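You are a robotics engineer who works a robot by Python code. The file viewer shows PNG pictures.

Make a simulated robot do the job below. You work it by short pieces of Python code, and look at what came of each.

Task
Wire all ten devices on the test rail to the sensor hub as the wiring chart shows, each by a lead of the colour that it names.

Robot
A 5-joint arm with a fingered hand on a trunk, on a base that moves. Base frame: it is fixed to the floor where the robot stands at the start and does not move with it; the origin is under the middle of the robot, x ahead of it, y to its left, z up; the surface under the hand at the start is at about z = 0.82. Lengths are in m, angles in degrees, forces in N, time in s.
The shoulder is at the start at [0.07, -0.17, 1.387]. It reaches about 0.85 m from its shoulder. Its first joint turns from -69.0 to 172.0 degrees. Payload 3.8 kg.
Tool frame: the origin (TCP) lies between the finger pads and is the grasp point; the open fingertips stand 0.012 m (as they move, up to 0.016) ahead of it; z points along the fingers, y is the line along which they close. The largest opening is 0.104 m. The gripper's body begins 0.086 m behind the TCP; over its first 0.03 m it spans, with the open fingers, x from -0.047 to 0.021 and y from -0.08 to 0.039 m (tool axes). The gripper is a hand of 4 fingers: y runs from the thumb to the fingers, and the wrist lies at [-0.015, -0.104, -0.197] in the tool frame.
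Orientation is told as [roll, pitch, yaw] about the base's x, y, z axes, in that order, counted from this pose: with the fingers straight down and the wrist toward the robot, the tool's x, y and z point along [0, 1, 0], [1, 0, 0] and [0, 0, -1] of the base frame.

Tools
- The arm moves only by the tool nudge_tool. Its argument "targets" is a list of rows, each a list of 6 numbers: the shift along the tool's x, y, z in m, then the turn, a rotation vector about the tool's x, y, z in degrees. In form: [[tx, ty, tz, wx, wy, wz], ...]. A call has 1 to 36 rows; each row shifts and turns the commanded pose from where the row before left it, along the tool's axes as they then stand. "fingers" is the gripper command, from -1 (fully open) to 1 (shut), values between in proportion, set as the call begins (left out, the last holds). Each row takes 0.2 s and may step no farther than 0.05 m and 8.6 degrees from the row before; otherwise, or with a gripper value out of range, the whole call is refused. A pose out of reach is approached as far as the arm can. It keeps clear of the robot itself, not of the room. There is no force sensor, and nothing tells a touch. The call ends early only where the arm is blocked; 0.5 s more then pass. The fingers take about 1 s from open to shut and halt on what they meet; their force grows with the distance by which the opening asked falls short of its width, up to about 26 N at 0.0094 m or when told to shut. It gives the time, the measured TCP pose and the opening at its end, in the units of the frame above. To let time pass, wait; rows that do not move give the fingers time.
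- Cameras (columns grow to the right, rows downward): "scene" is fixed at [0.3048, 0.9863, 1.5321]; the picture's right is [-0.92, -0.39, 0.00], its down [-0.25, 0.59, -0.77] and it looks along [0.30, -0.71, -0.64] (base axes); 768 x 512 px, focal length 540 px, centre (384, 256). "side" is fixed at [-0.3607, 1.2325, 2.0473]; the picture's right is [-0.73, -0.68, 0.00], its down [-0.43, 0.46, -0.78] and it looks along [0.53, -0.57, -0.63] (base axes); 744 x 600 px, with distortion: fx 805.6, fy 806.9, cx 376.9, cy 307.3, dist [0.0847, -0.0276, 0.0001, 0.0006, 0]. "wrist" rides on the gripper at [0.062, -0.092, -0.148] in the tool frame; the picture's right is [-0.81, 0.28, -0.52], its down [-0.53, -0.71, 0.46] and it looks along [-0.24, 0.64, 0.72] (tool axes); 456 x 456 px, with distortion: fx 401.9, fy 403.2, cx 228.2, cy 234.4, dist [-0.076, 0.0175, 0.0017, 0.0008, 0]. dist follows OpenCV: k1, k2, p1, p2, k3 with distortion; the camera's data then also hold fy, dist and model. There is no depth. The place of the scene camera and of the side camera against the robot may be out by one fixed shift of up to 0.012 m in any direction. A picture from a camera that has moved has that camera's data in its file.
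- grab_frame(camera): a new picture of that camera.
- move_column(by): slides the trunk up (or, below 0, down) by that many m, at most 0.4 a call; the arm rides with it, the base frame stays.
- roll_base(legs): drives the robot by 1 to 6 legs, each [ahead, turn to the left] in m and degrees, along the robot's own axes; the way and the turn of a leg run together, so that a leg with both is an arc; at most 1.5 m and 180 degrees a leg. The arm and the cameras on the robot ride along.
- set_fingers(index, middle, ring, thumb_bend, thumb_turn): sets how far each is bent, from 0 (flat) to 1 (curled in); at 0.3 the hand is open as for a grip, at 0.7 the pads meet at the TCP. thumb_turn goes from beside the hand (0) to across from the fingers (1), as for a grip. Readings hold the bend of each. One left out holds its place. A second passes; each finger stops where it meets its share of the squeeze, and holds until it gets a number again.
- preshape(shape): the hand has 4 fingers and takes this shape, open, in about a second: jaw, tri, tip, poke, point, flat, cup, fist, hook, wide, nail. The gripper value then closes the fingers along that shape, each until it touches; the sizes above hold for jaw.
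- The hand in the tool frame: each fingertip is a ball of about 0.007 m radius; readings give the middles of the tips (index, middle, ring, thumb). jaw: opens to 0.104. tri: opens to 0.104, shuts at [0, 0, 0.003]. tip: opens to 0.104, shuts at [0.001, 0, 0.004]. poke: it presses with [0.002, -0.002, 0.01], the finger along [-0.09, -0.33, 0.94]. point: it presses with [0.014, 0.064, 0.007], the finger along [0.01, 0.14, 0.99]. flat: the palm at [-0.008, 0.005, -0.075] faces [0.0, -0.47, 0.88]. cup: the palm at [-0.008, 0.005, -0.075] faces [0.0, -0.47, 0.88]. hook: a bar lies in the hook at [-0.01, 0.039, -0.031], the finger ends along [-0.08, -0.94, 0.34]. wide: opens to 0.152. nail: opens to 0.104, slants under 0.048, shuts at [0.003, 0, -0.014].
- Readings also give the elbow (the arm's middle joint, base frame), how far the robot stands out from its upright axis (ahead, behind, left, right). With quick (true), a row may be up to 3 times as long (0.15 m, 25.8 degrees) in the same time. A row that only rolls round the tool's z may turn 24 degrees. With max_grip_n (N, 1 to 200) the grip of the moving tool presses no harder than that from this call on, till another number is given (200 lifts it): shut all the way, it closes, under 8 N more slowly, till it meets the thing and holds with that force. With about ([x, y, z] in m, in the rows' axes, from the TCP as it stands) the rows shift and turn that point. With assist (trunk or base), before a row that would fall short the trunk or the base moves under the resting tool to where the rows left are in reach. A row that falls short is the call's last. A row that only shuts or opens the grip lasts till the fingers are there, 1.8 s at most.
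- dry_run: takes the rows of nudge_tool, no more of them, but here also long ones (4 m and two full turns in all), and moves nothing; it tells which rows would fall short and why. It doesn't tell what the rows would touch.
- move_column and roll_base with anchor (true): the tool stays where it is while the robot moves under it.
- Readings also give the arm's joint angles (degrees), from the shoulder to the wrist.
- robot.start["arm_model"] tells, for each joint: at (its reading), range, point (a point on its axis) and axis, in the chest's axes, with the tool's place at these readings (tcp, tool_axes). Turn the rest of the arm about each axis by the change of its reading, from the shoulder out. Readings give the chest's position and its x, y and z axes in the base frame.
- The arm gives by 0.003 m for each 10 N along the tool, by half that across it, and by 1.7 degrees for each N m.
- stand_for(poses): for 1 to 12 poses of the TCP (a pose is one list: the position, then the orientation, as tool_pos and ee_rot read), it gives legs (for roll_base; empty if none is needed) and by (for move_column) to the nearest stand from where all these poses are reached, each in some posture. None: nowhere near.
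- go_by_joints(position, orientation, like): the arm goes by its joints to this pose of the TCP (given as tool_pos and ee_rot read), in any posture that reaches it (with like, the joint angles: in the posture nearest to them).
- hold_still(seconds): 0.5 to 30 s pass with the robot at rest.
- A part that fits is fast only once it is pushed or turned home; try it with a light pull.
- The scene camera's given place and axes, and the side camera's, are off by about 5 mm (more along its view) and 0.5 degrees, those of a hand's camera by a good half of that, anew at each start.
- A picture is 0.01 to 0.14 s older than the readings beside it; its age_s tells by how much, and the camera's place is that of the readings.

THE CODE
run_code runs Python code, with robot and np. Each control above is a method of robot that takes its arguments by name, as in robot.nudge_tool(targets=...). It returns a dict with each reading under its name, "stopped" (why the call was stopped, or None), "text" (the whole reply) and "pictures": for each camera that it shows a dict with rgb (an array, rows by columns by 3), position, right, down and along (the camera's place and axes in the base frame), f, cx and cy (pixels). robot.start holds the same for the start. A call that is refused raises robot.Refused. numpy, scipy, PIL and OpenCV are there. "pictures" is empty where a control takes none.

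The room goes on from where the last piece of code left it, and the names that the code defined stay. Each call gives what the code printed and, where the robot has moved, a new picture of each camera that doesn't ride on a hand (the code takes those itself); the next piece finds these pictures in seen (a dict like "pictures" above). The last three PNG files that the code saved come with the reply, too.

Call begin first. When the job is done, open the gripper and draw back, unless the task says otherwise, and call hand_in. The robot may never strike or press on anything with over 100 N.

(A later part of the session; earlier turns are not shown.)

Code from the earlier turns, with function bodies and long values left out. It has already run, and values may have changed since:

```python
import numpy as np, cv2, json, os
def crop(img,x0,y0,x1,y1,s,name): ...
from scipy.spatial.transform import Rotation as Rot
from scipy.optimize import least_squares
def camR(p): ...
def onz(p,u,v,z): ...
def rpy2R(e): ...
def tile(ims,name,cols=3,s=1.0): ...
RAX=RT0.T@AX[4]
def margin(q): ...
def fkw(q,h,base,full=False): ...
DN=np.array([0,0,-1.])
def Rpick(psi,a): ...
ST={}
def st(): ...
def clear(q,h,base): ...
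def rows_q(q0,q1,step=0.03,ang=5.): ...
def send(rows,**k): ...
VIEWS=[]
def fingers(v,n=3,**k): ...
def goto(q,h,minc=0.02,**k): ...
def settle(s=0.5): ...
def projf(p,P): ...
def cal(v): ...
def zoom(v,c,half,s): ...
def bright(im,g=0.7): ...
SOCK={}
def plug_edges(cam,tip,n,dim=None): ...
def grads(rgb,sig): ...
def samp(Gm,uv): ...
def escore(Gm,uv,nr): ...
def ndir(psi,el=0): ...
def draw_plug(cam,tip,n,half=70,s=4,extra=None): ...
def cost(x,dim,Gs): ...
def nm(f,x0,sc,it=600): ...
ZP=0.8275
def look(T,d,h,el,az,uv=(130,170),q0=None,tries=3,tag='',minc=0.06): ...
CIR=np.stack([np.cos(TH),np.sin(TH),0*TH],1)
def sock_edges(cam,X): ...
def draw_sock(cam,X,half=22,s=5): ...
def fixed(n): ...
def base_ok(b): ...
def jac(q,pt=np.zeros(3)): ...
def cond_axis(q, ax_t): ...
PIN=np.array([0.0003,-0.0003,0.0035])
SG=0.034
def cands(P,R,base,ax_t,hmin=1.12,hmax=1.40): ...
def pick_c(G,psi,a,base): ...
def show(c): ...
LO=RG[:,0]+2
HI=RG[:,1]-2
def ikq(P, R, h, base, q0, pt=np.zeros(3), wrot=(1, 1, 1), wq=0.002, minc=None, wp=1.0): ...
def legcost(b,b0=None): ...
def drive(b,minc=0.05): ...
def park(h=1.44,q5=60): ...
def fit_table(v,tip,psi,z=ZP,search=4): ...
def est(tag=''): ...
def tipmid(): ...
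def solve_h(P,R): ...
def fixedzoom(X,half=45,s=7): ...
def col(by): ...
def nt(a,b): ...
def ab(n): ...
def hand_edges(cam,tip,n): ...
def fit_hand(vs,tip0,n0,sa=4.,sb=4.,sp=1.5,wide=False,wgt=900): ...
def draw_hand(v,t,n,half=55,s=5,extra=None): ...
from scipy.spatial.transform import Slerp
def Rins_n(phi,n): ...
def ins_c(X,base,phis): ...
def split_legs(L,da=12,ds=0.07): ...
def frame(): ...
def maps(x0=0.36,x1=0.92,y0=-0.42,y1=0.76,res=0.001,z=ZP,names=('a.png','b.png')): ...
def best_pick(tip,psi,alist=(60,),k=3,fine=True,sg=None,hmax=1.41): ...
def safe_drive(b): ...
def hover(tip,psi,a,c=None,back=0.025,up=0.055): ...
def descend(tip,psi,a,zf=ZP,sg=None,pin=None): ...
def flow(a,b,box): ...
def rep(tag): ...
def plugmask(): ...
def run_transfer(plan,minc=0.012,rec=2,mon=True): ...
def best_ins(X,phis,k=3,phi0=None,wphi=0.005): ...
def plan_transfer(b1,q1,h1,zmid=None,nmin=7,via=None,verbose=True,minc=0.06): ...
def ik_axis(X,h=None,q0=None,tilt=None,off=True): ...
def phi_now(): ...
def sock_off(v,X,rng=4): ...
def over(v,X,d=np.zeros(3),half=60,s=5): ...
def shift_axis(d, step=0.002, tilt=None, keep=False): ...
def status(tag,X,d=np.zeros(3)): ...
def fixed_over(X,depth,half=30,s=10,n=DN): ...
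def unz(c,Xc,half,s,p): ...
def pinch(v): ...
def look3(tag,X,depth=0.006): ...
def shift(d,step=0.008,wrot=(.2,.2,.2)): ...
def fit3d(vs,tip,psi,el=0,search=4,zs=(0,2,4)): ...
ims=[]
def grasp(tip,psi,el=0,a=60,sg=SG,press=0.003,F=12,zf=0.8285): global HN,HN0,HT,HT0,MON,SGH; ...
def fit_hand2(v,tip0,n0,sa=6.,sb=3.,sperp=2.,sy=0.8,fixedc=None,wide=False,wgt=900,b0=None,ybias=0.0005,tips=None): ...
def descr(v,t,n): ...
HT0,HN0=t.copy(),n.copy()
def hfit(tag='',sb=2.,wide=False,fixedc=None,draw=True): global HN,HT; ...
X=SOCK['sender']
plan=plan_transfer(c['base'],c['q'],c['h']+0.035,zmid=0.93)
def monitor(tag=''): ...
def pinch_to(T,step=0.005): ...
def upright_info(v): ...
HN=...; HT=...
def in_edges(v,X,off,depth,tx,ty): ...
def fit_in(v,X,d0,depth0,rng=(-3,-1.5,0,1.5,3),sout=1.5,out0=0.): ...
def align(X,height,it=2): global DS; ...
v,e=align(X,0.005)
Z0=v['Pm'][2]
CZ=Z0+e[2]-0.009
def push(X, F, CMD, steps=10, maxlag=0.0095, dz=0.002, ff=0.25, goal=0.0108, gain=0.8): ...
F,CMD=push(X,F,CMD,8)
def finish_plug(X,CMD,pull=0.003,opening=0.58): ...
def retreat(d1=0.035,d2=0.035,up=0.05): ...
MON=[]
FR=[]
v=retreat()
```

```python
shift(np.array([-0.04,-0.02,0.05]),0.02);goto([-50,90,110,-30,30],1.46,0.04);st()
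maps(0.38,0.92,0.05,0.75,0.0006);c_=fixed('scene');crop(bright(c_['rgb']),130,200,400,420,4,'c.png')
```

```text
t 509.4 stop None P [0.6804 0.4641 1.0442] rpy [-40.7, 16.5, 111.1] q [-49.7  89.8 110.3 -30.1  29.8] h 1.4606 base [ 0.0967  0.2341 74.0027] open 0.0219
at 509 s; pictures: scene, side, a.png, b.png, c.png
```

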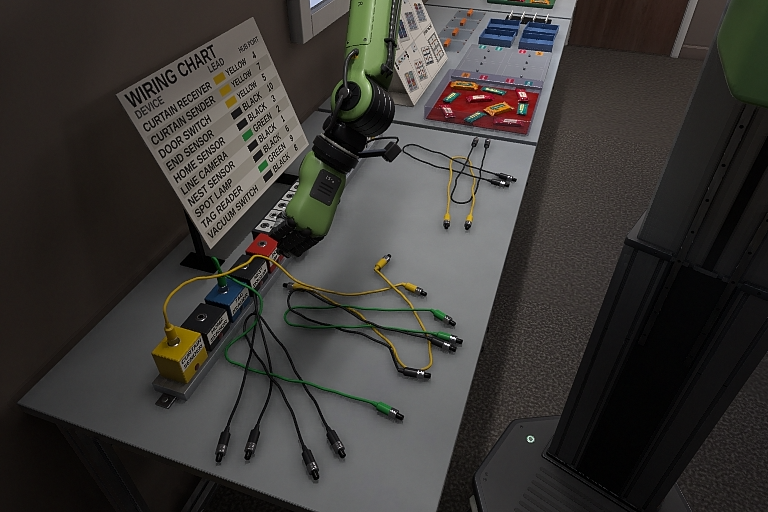

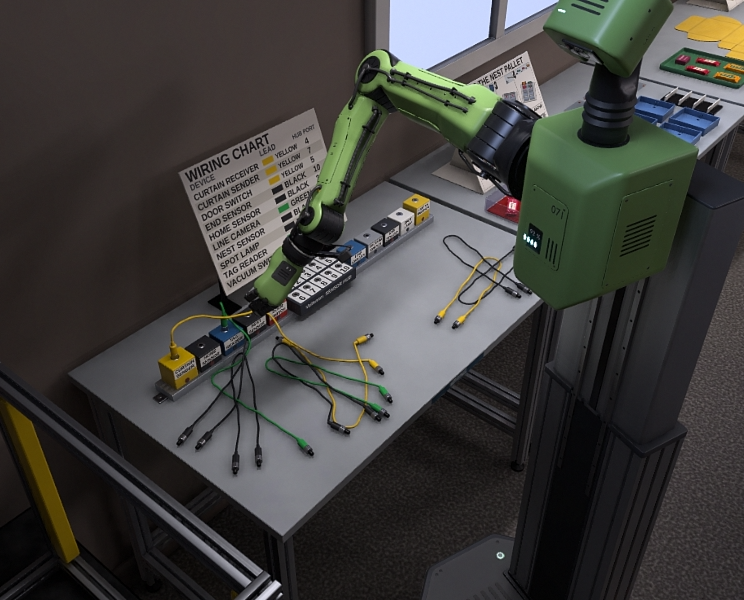

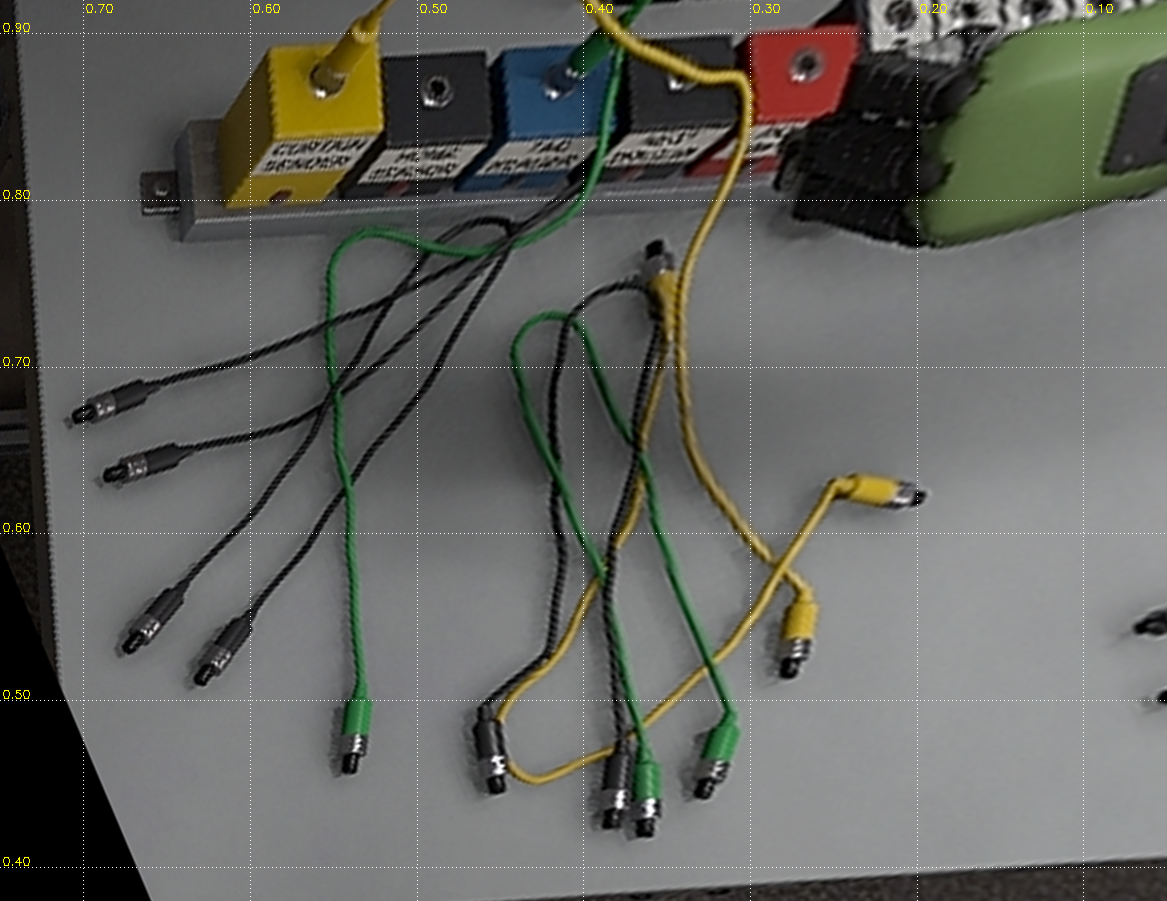

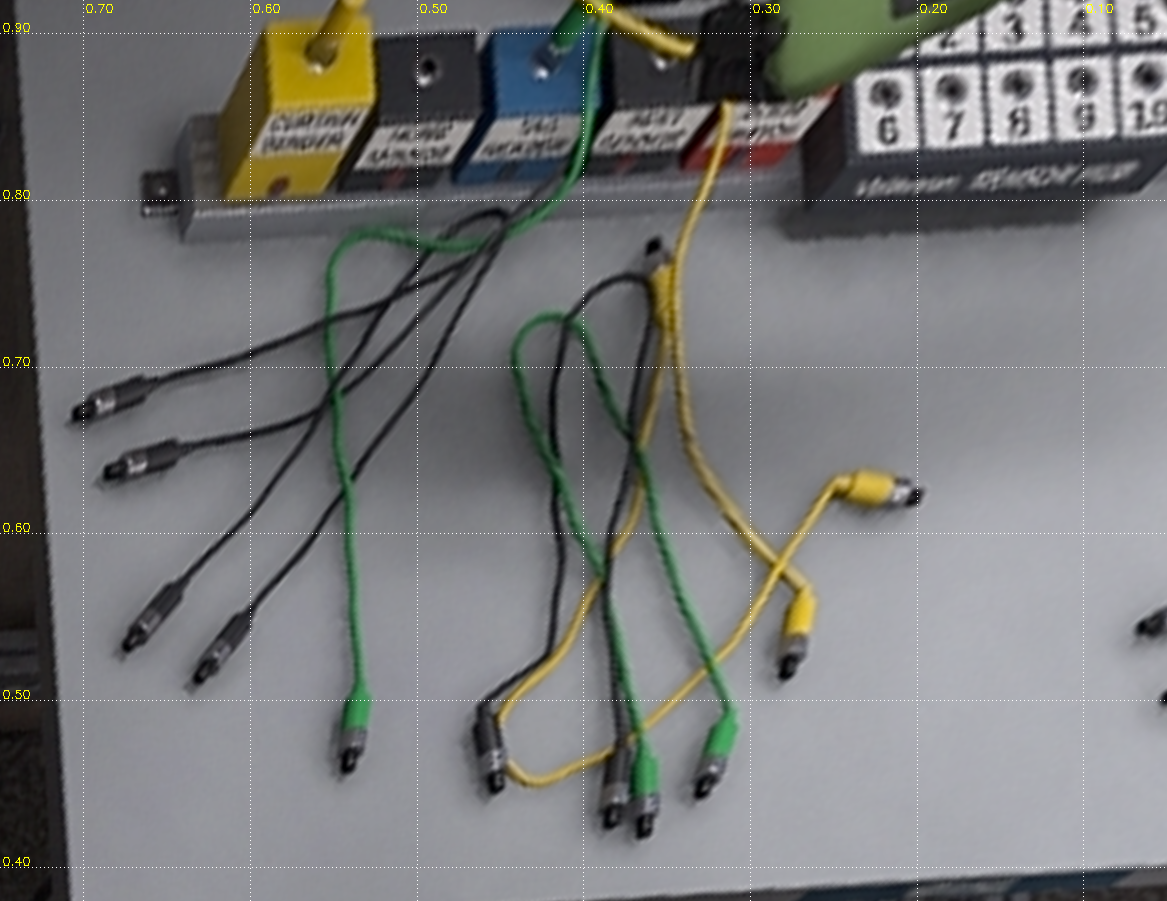

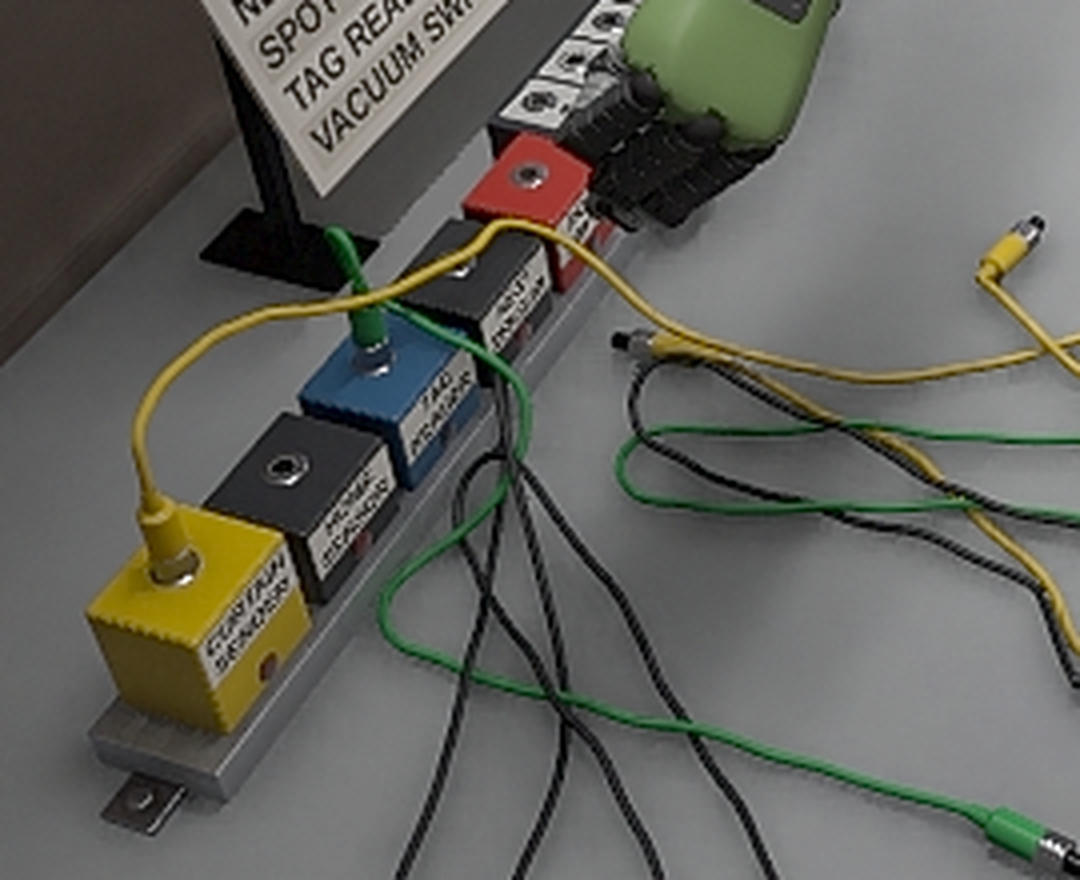

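```python
cs_,cd_=fixed('scene'),fixed('side')
def epi(c1,uv,c2,zs=np.arange(0.83,0.99,0.02)): return [(round(z,2),np.round(onz(c1,*uv,z)[:2],3),np.round(projf(c2,onz(c1,*uv,z))[0])) for z in zs]
for uv in[(185,280),(205,276)]: print(epi(cs_,uv,cd_,np.arange(0.91,0.99,0.02)))
def free_pose(P,R,hs=(1.2,1.25,1.3,1.35,1.4),wrot=(.3,.3,.1),q0s=None,pt=np.zeros(3)):
    out=[]
    for h in hs:
        for q0 in (q0s or [[-40,80,90,-20,90],[10,40,70,-40,60],ST['q']]):
            q,ep,er=ikq(np.array(P),R,h,ST['base'],np.array(q0,float),pt=pt,wrot=wrot);out.append((np.linalg.norm(ep)+np.linalg.norm(er*np.array(wrot))+0.3*max(0,12-margin(q))+0.1*max(0,35-q[2]),h,q,ep,er))
    out.sort(key=lambda o:o[0]);return out
for o in free_pose([0.81,0.52,0.91],rpy2R([0,0,10]))[:4]: print(o)
```

```text
[(np.float64(0.91), array([0.879, 0.486]), array([199., 315.])), (np.float64(0.93), array([0.86 , 0.501]), array([197., 315.])), (np.float64(0.95), array([0.841, 0.517]), array([195., 315.])), (np.float64(0.97), array([0.823, 0.533]), array([193., 315.]))]
[(np.float64(0.91), array([0.853, 0.464]), array([214., 316.])), (np.float64(0.93), array([0.836, 0.48 ]), array([212., 315.])), (np.float64(0.95), array([0.818, 0.497]), array([209., 315.])), (np.float64(0.97), array([0.8  , 0.513]), array([207., 315.]))]
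(np.float64(1.6718857134466316), 1.4, array([ 18.3466,  39.4599,  57.6759, -64.5011,  66.3417]), array([-0.001 ,  0.0322, -0.0222]), array([-2.8459, -2.3482, 12.0023]))
(np.float64(1.6718928434409301), 1.4, array([ 18.345 ,  39.4602,  57.6776, -64.4985,  66.3343]), array([-0.001 ,  0.0323, -0.0222]), array([-2.8471, -2.3515, 11.994 ]))
(np.float64(1.6719518146507464), 1.4, array([ 18.3536,  39.4585,  57.6685, -64.5062,  66.338 ]), array([-0.0009,  0.0323, -0.0222]), array([-2.841 , -2.3517, 12.0064]))
(np.float64(2.3355934408984655), 1.35, array([ 18.8126,  41.8281,  66.0154, -76.4066,  68.8233]), array([ 0.0007,  0.0519, -0.0273]), array([-3.7196, -3.5063, 16.8311]))
at 509 s; pictures: none, as the robot has not moved
```

```python
def cmask(im,colr):
    hsv=cv2.cvtColor(im,cv2.COLOR_RGB2HSV).astype(int);H,S_,V=hsv[...,0],hsv[...,1],hsv[...,2]
    if colr=='y': return (H>16)&(H<33)&(S_>110)&(V>45)
    if colr=='g': return (H>55)&(H<82)&(S_>90)&(V>35)
    return (V<55)&(S_<70)
def hull(cams,colr,lo,hi,res=0.003):
    g=np.stack(np.meshgrid(*[np.arange(a,b,res) for a,b in zip(lo,hi)],indexing='ij'),-1).reshape(-1,3)
    for c in cams:
        m=cv2.dilate(cmask(c['rgb'],colr).astype('u1'),np.ones((2,2),'u1'));uv=np.round(projf(c,g)).astype(int);ok=(uv[:,0]>=0)&(uv[:,0]<m.shape[1])&(uv[:,1]>=0)&(uv[:,1]<m.shape[0])
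        g=g[ok];uv=uv[ok];g=g[m[uv[:,1],uv[:,0]]>0]
    return g
fingers(0.1,4)
o=free_pose([0.80,0.46,1.0],rpy2R([0,0,15]),hs=(1.46,))[0];print(o);goto(o[2],o[1],0.02);settle();v=est()
g=hull([v,cs_,cd_],'y',(0.75,0.35,0.885),(0.9,0.58,1.0))
for y in np.arange(0.36,0.58,0.02):
    s=g[np.abs(g[:,1]-y)<0.004]
    if len(s): print(round(y,2),s.mean(0),s.std(0),len(s))
tile([bright(v['rgb'])],'a.png',1,1.6)
```

```text
(np.float64(3.811074661502771), 1.46, array([  4.2878,  45.7992,  76.1852, -76.2867,  78.7414]), array([-0.0125,  0.0837, -0.0676]), array([-7.9337, -5.5897, 22.8764]))
0.36 [0.791  0.3608 0.8868] [0.0051 0.0015 0.0021] 23
0.38 [0.7761 0.3783 0.9064] [0.0031 0.0022 0.003 ] 7
0.42 [0.825  0.4213 0.8962] [0.0021 0.0013 0.0025] 4
0.44 [0.816  0.4399 0.9143] [0.006  0.0024 0.0068] 54
0.46 [0.8177 0.4595 0.9222] [0.007  0.0015 0.0064] 33
0.48 [0.821  0.4806 0.9337] [0.0063 0.0015 0.0059] 31
0.5 [0.8283 0.5004 0.9433] [0.0073 0.0025 0.0064] 43
0.52 [0.8292 0.5194 0.9539] [0.008  0.0015 0.0084] 42
0.54 [0.8317 0.5406 0.9575] [0.0118 0.0015 0.0131] 62
0.56 [0.8318 0.5598 0.9575] [0.0142 0.0024 0.017 ] 122
at 517 s; pictures: scene, side, a.png
```

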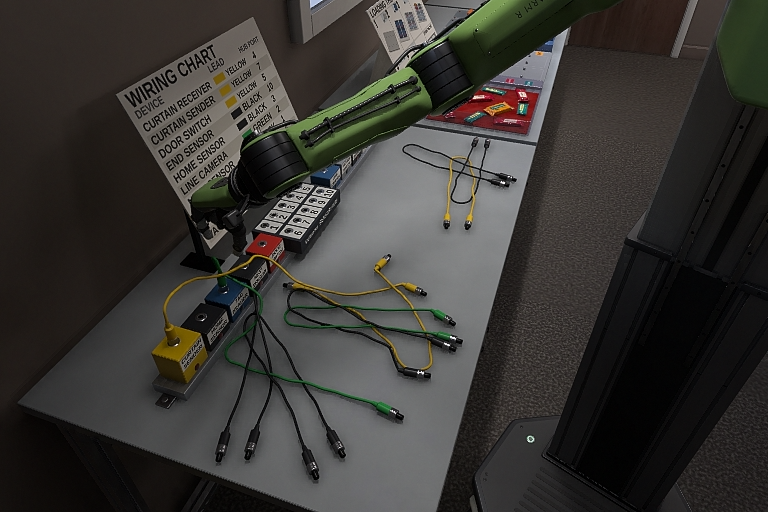

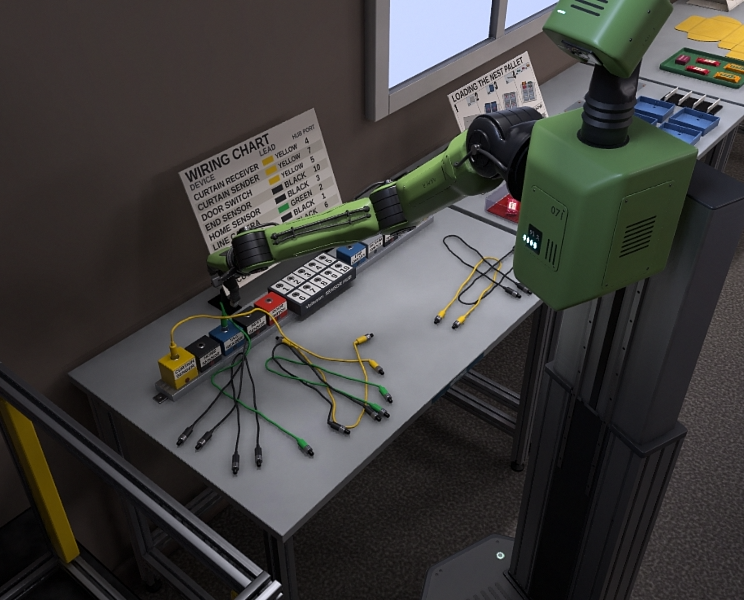

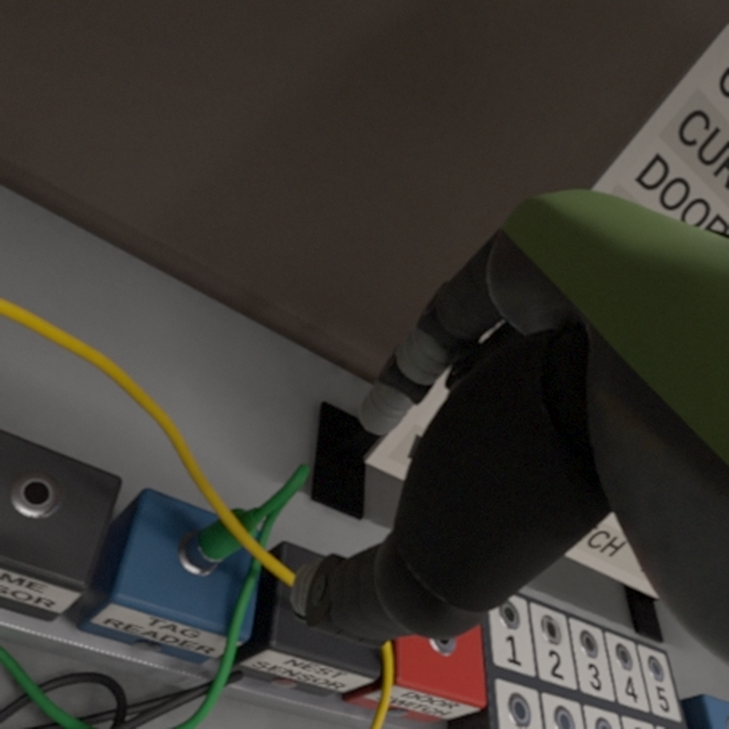

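```python
def tcp_to(P,R=None,step=0.012,wrot=(.15,.15,.08),minc=0.004):
    q=ST['q'].copy();P0,R0=fkw(q,ST['h'],ST['base']);P=np.array(P,float);R=R0 if R is None else R;sl=Slerp([0,1],Rot.from_matrix([R0,R]))
    k=int(max(np.linalg.norm(P-P0)/step,np.degrees(Rot.from_matrix(R0.T@R).magnitude())/4))+1;rows=[]
    for i in range(1,k+1):
        qn,ep,er=ikq(P0+(P-P0)*i/k,sl(i/k).as_matrix(),ST['h'],ST['base'],q,wrot=wrot,wq=0.04);assert np.linalg.norm(ep)<4,('reach',ep,qn);c=clear(qn,ST['h'],ST['base']);assert c>minc,('clear',c);rows+=list(rows_q(q,qn,0.03,4));q=qn
    r=send(rows)
    if r['stopped']: raise RuntimeError(r['stopped'])
FR=[];R=rpy2R([0,0,5])
tcp_to([0.825,0.515,1.0],R);col(-0.072);frame();st()
tcp_to([0.76,0.51,0.915],R);frame();tcp_to([0.69,0.50,0.865],R);frame();tcp_to([0.665,0.50,0.85],R);frame()
tcp_to([0.69,0.50,0.87],R);col(0.08);settle();frame();tile(FR,'a.png',3)
```

```text
t 520.6 stop None P [0.8253 0.5139 0.9279] rpy [-2.9, -4.9, -2.8] q [ 18.6  41.8  60.2 -67.7  66.1] h 1.3904 base [ 0.0959  0.2351 73.9972] open 0.0438
at 528 s; pictures: scene, side, a.png
```

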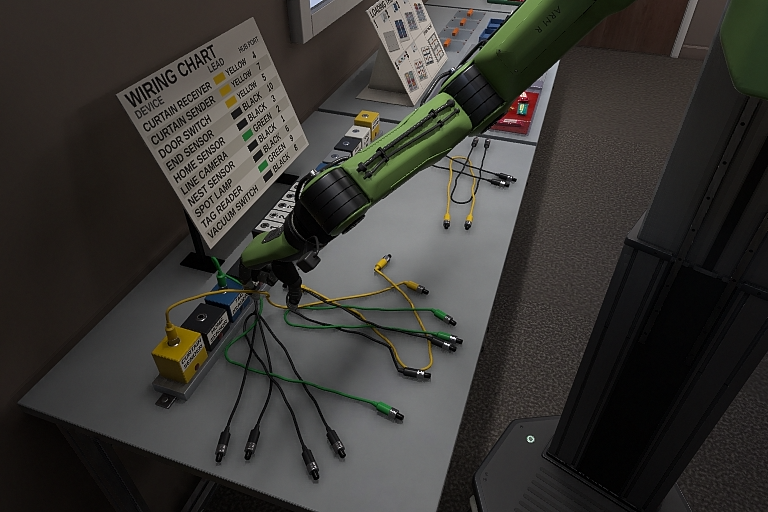

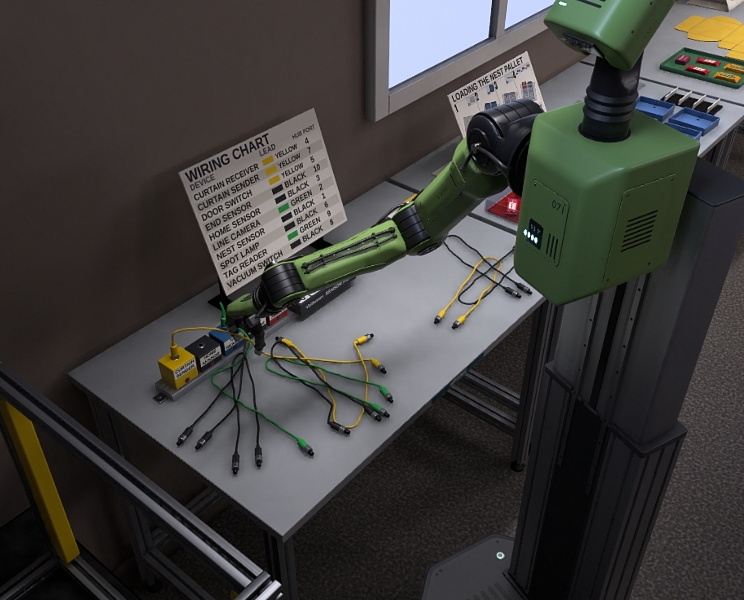

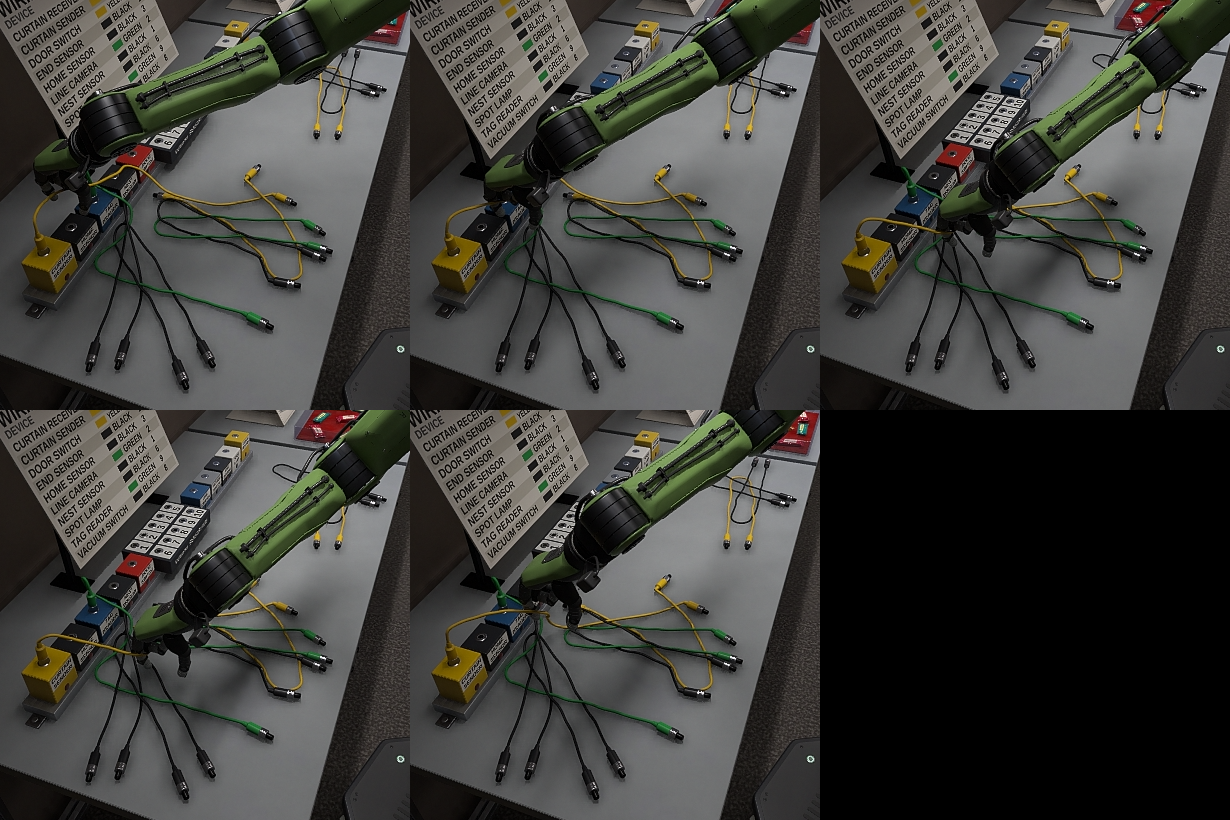

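```python
v0=est();fingers(-0.5,4);shift([0.01,0,0.03]);settle();v1=est();shift([-0.01,-0.03,0.04]);settle();v2=est();fingers(0.5,4)
tile([bright(x['rgb']) for x in(v0,v1,v2)],'a.png',3)
```

```text
at 536 s; pictures: scene, side, a.png
```

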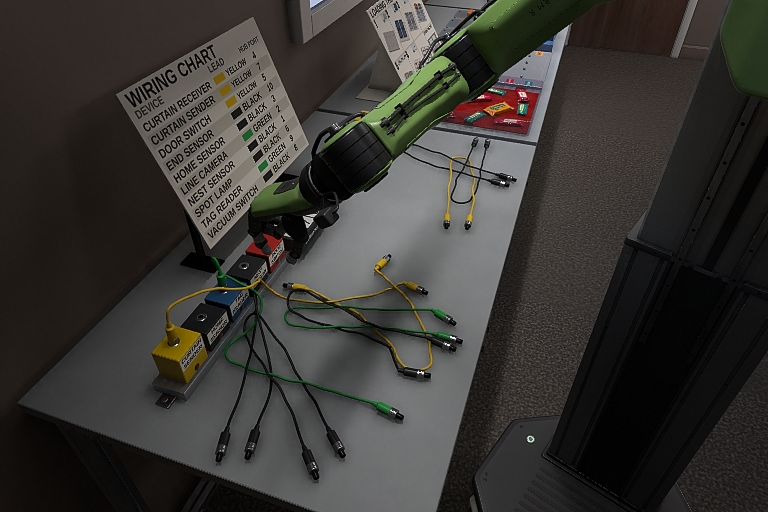

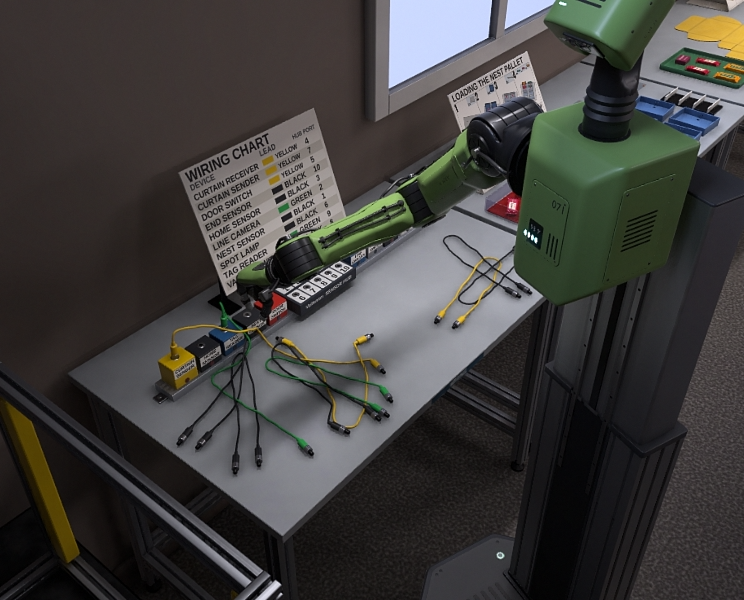

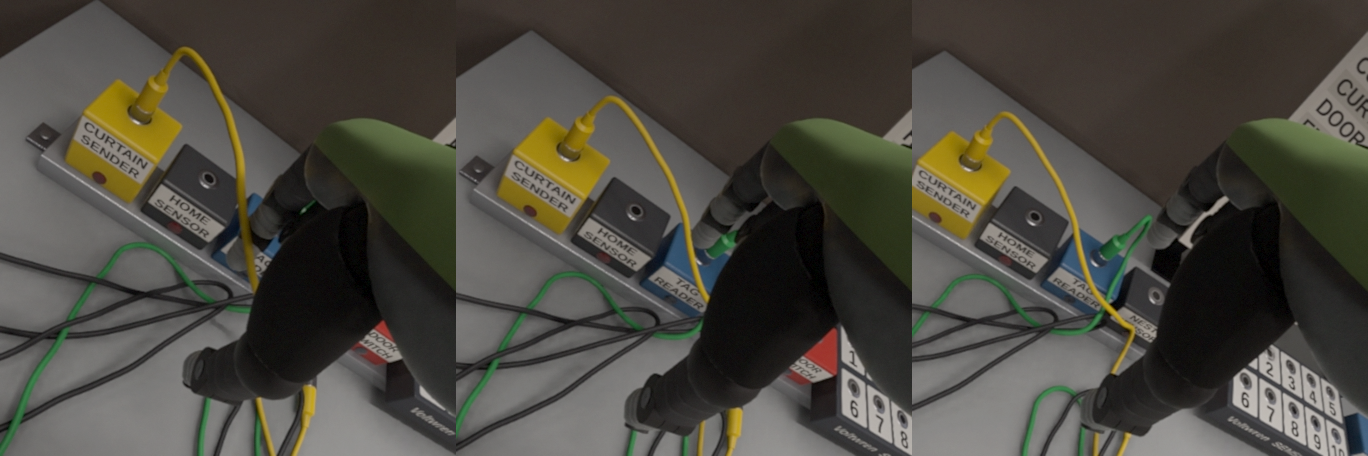

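```python
def approach(tip,psi,a=60,two=False,el=0,c=None):
    global ims
    tip=np.array(tip,float)
    if c is None: c=best_pick(tip,psi,(a,),k=1)[0]
    safe_drive(c['base']);ims=[];vs=[]
    if abs(ST['r']['opening']-0.027)>0.006: fingers(0.5,4)
    if two:
        v1=look(tip-0.02*ndir(psi),0.25,max(1.3,min(1.44,c['h']+0.1)),75,None,q0=c['q'],tries=3,tag='plug',minc=0.05)
        if v1 is not None: vs.append(cal(v1))
    v,tip,psi=hover(tip,psi,a,c,back=0.03);vs.append(v)
    if len(vs)>1: tip,psi,el=fit3d(vs,tip,psi,el)
    tile([draw_plug(x,tip,ndir(psi,el),80,3.5) for x in vs]+[cv2.resize(bright(v['rgb']),(560,560))],'a.png',3,0.85);return tip,psi,el
tip,psi,el=approach([0.509,0.632,ZP],147)
```

```text
{'tot': np.float64(0.96), 'score': np.float64(1.0), 'base': array([ 0.095,  0.234, 83.997]), 'h': np.float64(1.222), 'q': array([-44.154,  86.437, 106.835, -12.091, 125.704]), 'sl': np.float64(-20.046), 'a': np.int64(60)}
Traceback (most recent call last):
  File "code71", line 14, in <module>
    tip,psi,el=approach([0.509,0.632,ZP],147)
               ~~~~~~~~^^^^^^^^^^^^^^^^^^^^^^
  File "code71", line 11, in approach
    v,tip,psi=hover(tip,psi,a,c,back=0.03);vs.append(v)
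              ~~~~~^^^^^^^^^^^^^^^^^^^^^^^
  File "code30", line 32, in hover
    h,q,_=min(sols,key=lambda s:np.abs(s[1]-c['q']).max());hh=min(h+up,1.48)
          ~~~^^^^^^^^^^^^^^^^^^^^^^^^^^^^^^^^^^^^^^^^^^^^^
ValueError: min() iterable argument is empty
at 537 s; pictures: scene, side
```

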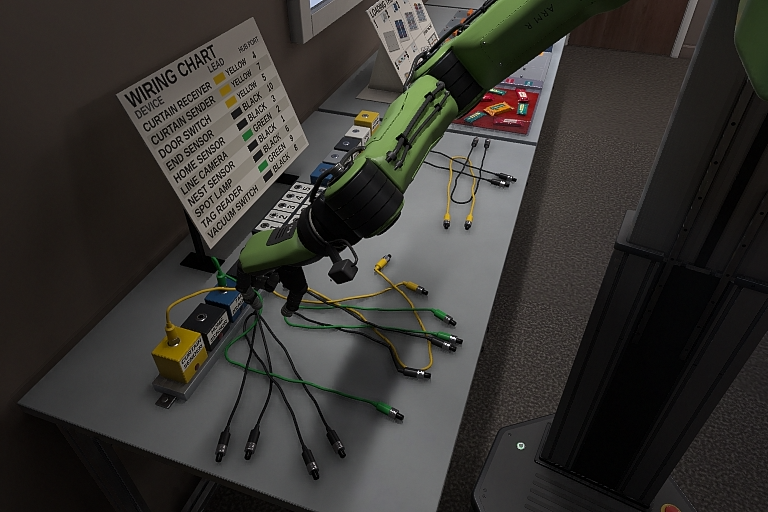

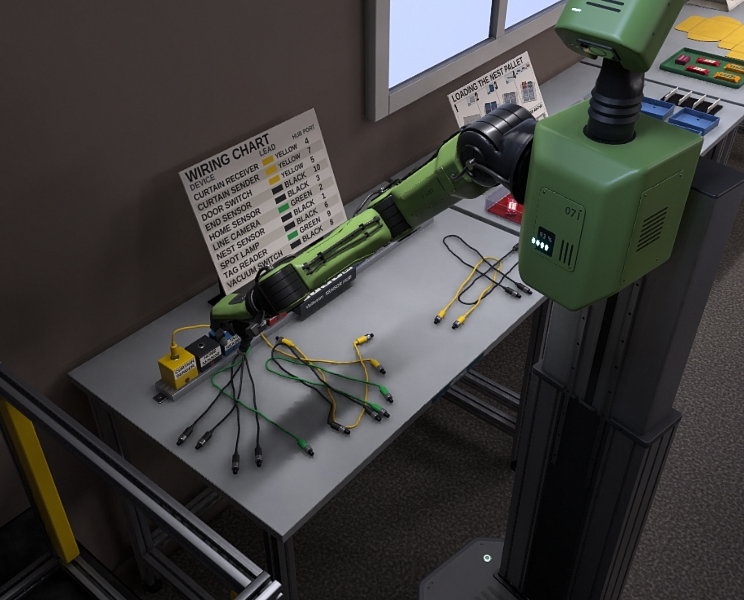

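```python
def ik6(P,R,base,q0,h0,wrot=(1,1,1),hmax=1.44):
    def f(x):
        p,Rq=fkw(x[:5],x[5]/100,base);return np.r_[(p-P)*1000,np.array(wrot)*Rot.from_matrix(R.T@Rq).as_rotvec(degrees=True),0.002*(x-x0)]
    x0=np.r_[np.clip(q0,LO+.1,HI-.1),np.clip(h0,1.09,hmax-0.001)*100];s=least_squares(f,x0,bounds=(np.r_[LO,108],np.r_[HI,hmax*100]),x_scale=10.)
    return s.x[:5],s.x[5]/100,np.abs(s.fun[:6]).max()
def solve_h(P,R):
    q,h,e=ik6(P+ST['dP'],ST['dR']@R,ST['base'],ST['q'],ST['h']-0.05,wrot=(1,0.2,1));assert e<1.5,('solve_h',e,q,h);return q,h
def hover(tip,psi,a,c=None,back=0.025,up=0.055):
    G=np.array(tip)-SG*ndir(psi);Rp=Rpick(psi,a);q,h,e=ik6(G-Rp@PIN,Rp,ST['base'],c['q'],c['h'],wrot=(1,0.2,1));assert e<1.5,('hover',e);hh=min(h+up,1.48)
    q,ep,er=ikq(G-back*ndir(psi)+[0,0,up],Rp,hh,ST['base'],q,PIN,wrot=(.3,.3,.3))
    r=goto(q,hh,0.012)
    if r['stopped']: raise RuntimeError(r['stopped'])
    settle();v=est('hover');t,p_,s_=fit_table(v,tip,psi,z=tip[2],search=6);print('plug',t,p_,s_);return v,t,p_
tip,psi,el=approach([0.509,0.632,ZP],147,c=dict(base=ST['base'].copy(),q=np.array([-44,86,107,-12,126.]),h=1.222))
```

```text
plug [0.5115 0.6326 0.8275] 142.28085005077256 0.26069900021940956
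at 545 s; pictures: scene, side, a.png
```

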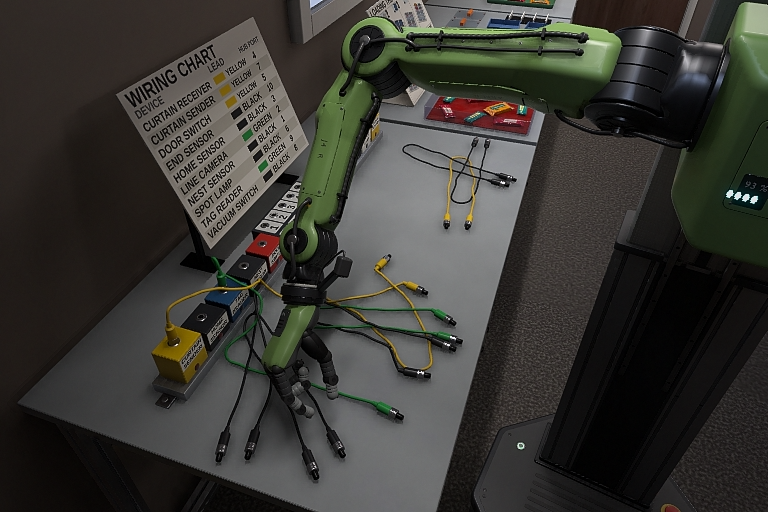

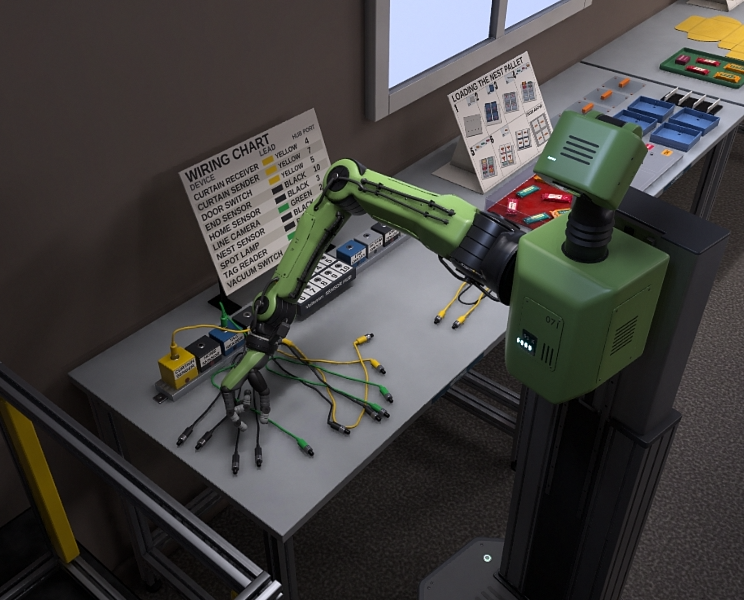

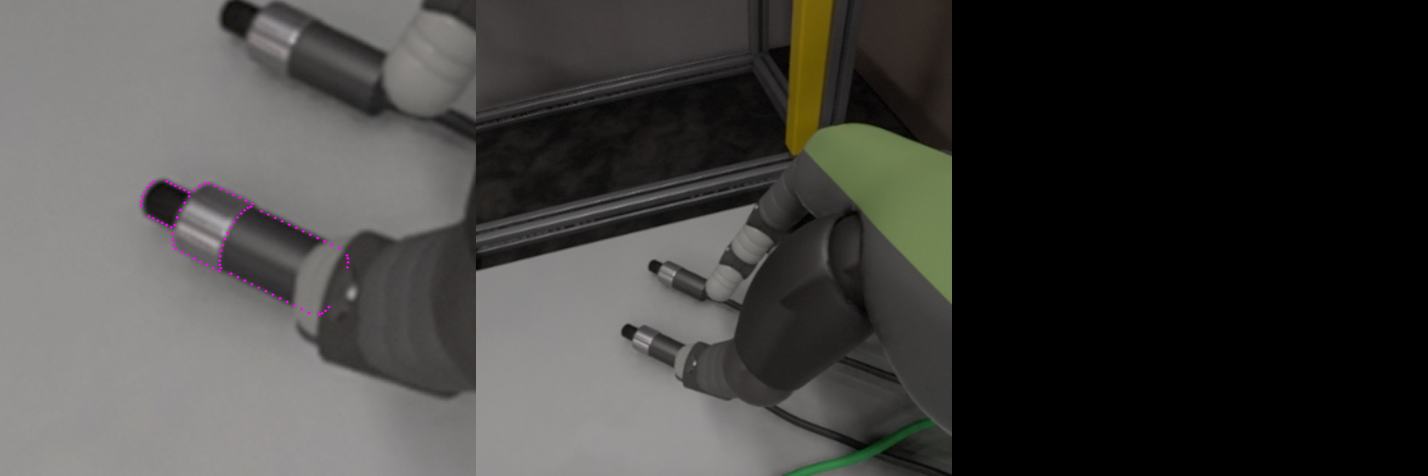

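```python
def grasp(tip,psi,el=0,a=60,sg=0.036,press=0.003,F=15,zf=0.8285):
    global HT,HN,HT0,HN0,MON
    n=ndir(psi,el);MON=[]
    v=descend(tip,psi,a,zf=zf,sg=sg*np.cos(np.radians(el)));col(-press);settle();v=est('pressed');print('pressed',ST['r']['fingertips'][0],ST['r']['fingertips'][3])
    t0_,n0=v['Rm'].T@(tip-v['Pm']),v['Rm'].T@n;MON.append(draw_hand(v,t0_,n0,60,2.5))
    fingers(1.0,6,max_grip_n=7);settle();HT,HN=t0_,n0;HT0,HN0=t0_,n0;hfit('shut',sb=5);HT0,HN0=HT.copy(),HN.copy()
    col(press+0.012);settle();hfit('lift',sb=3)
    if ST['r']['opening']<0.004: raise RuntimeError('missed')
    fingers(1.0,3,max_grip_n=F);settle();v=hfit('firm',sb=3);HT0,HN0=HT.copy(),HN.copy();return v
try: v=grasp(tip,psi,el)
finally: tile(MON,'a.png',4,1.2)
tile(fixedzoom(ST['P'],40,8),'b.png',2,0.7)
```

```text
pre err [-0.1619  0.9531  0.6061] [-0.0164 -0.1292  0.1298]
down [-1.4513  0.2321  1.4621] [[0.0, 0.0196, 0.0039], [-0.0094, -0.0048, -0.0466], [-0.0253, -0.007, -0.0548], [0.0011, -0.0196, 0.0034]]
pressed [0.0012, 0.0144, 0.0022] [0.0027, -0.0143, 0.0019]
shut open 0.0129 tip [28.7  2.6 22.4] ab [57.1  3.1] grip s 33.0 out 1.7 side 0.2 s 0.259
lift open 0.012 tip [28.3  0.2 22.3] ab [57.7 -1.2] grip s 32.9 out 1.3 side -0.1 s 0.278
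firm open 0.0121 tip [29.   2.1 21.4] ab [58.2  2.6] grip s 32.6 out 0.8 side 0.6 s 0.276
at 555 s; pictures: scene, side, a.png, b.png
```

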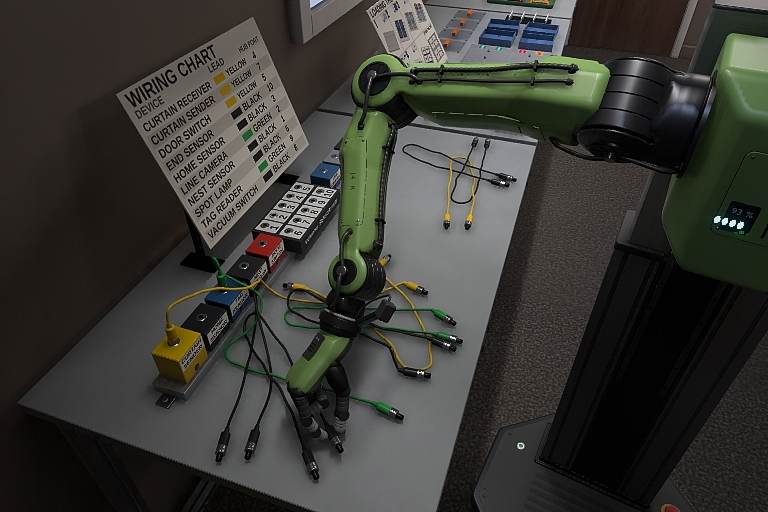

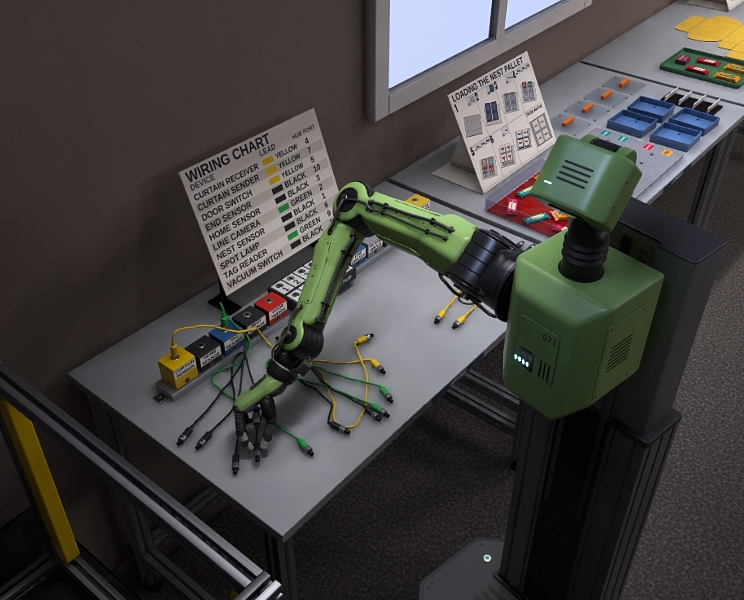

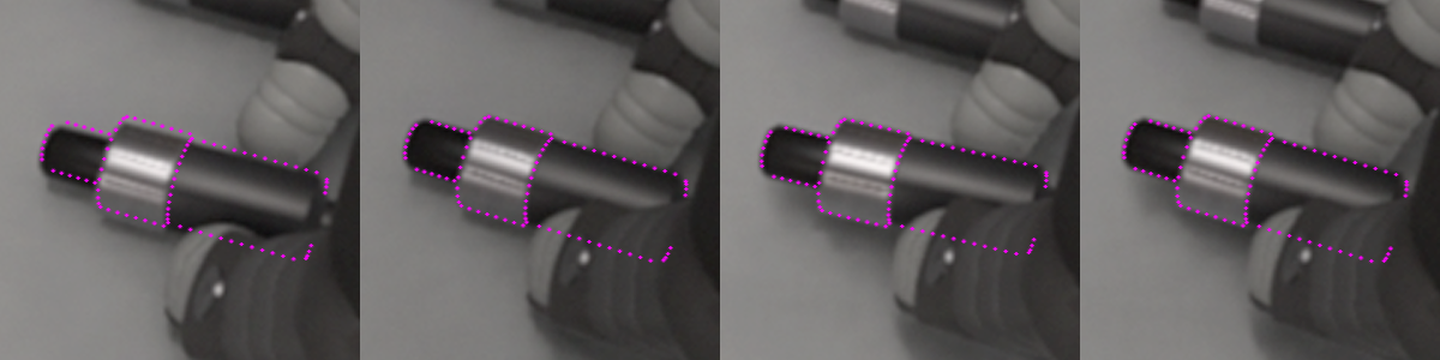

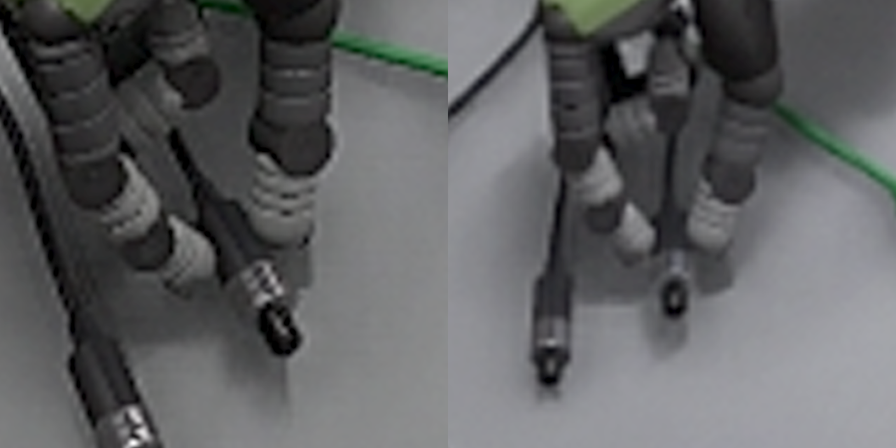

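```python
def carry(X,phis=(-15,-5,5,15,25),phi0=5,zmid=0.93,hup=0.035,via=None,a=None,go=True,lift=0.03,cs=None):
    global FR,MON,plan,HT,HN,CI
    keep=HT.copy(),HN.copy()
    if a is not None:
        s=(HT-tipmid())@HN;G_=HT-s*HN;HN=nt(a,ab(HN)[1]);HT=G_+s*HN
    cs=best_ins(X,phis,k=1,phi0=phi0) if cs is None else cs;CI=c=cs[0];HT,HN=keep
    FR=[];MON=[]
    if lift: col(min(lift,1.485-ST['h']))
    plan=plan_transfer(c['base'],c['q'],c['h']+hup,zmid=zmid,via=via,verbose=not go)
    print('min clear',min(p_['c'] for p_ in plan),'steps',len(plan),'max dq',max(p_['dq'] for p_ in plan))
    assert min(p_['c'] for p_ in plan)>0.02
    if go: resume()
def resume():
    try: run_transfer(plan);settle();upright_info(hfit('there'))
    finally:
        if FR: tile(FR[-4:],'a.png',4,0.85)
        if MON: tile(MON[-8:],'b.png',4)
X=SOCK['home'];carry(X,a=60,hup=0.05)
```

```text
{'score': np.float64(0.996), 'base': array([ 0.09 ,  0.185, 74.169]), 'h': np.float64(1.26), 'q': array([  4.506,  49.882,  86.757, -44.932, -15.566]), 'k': np.float64(0.502), 'kr': np.float64(0.176), 'cl': np.float64(0.154), 'phi': np.int64(-5), 'tot': np.float64(0.881)}
min clear 0.04345261857441208 steps 7 max dq 24.475238808136332
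6 open 0.0123 tip [30.5  3.6 19.2] ab [62.6  4.9] grip s 32.4 out 1.1 side 0.6 s 0.277
5 open 0.0125 tip [30.2  3.2 19.3] ab [62.4  4.6] grip s 32.4 out 1.1 side 0.4 s 0.263
4 open 0.0126 tip [29.6  2.6 20. ] ab [60.5  3.4] grip s 32.2 out 0.9 side 0.4 s 0.224
3 open 0.0126 tip [29.9  3.  19.5] ab [61.8  4.2] grip s 32.2 out 1.1 side 0.3 s 0.248
2 open 0.0125 tip [31.6  4.5 16. ] ab [70.1  6.8] grip s 32.5 out 1.6 side 0.0 s 0.281
1 open 0.0125 tip [32.   4.4 15.5] ab [72.4  6.7] grip s 32.6 out 2.3 side -0.0 s 0.219
0 open 0.0117 tip [32.   4.5 15.8] ab [73.1  5.8] grip s 32.9 out 3.1 side 0.2 s 0.196
Traceback (most recent call last):
  File "code74", line 13, in carry
    if go: resume()
           ~~~~~~^^
  File "code74", line 15, in resume
    try: run_transfer(plan);settle();upright_info(hfit('there'))
         ~~~~~~~~~~~~^^^^^^
  File "code34", line 27, in run_transfer
    if mon: monitor(str(len(plan)))
            ~~~~~~~^^^^^^^^^^^^^^^^
  File "code59", line 5, in monitor
    if G_@o>0.003 or abs(G_@o)>0.007 or not 30<ab(HN)[0]<125 or not 0.02<d@HN<0.041: raise RuntimeError('slipping')
                                                                                     ^^^^^^^^^^^^^^^^^^^^^^^^^^^^^^
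RuntimeError: slipping
at 578 s; pictures: scene, side, a.png, b.png
```

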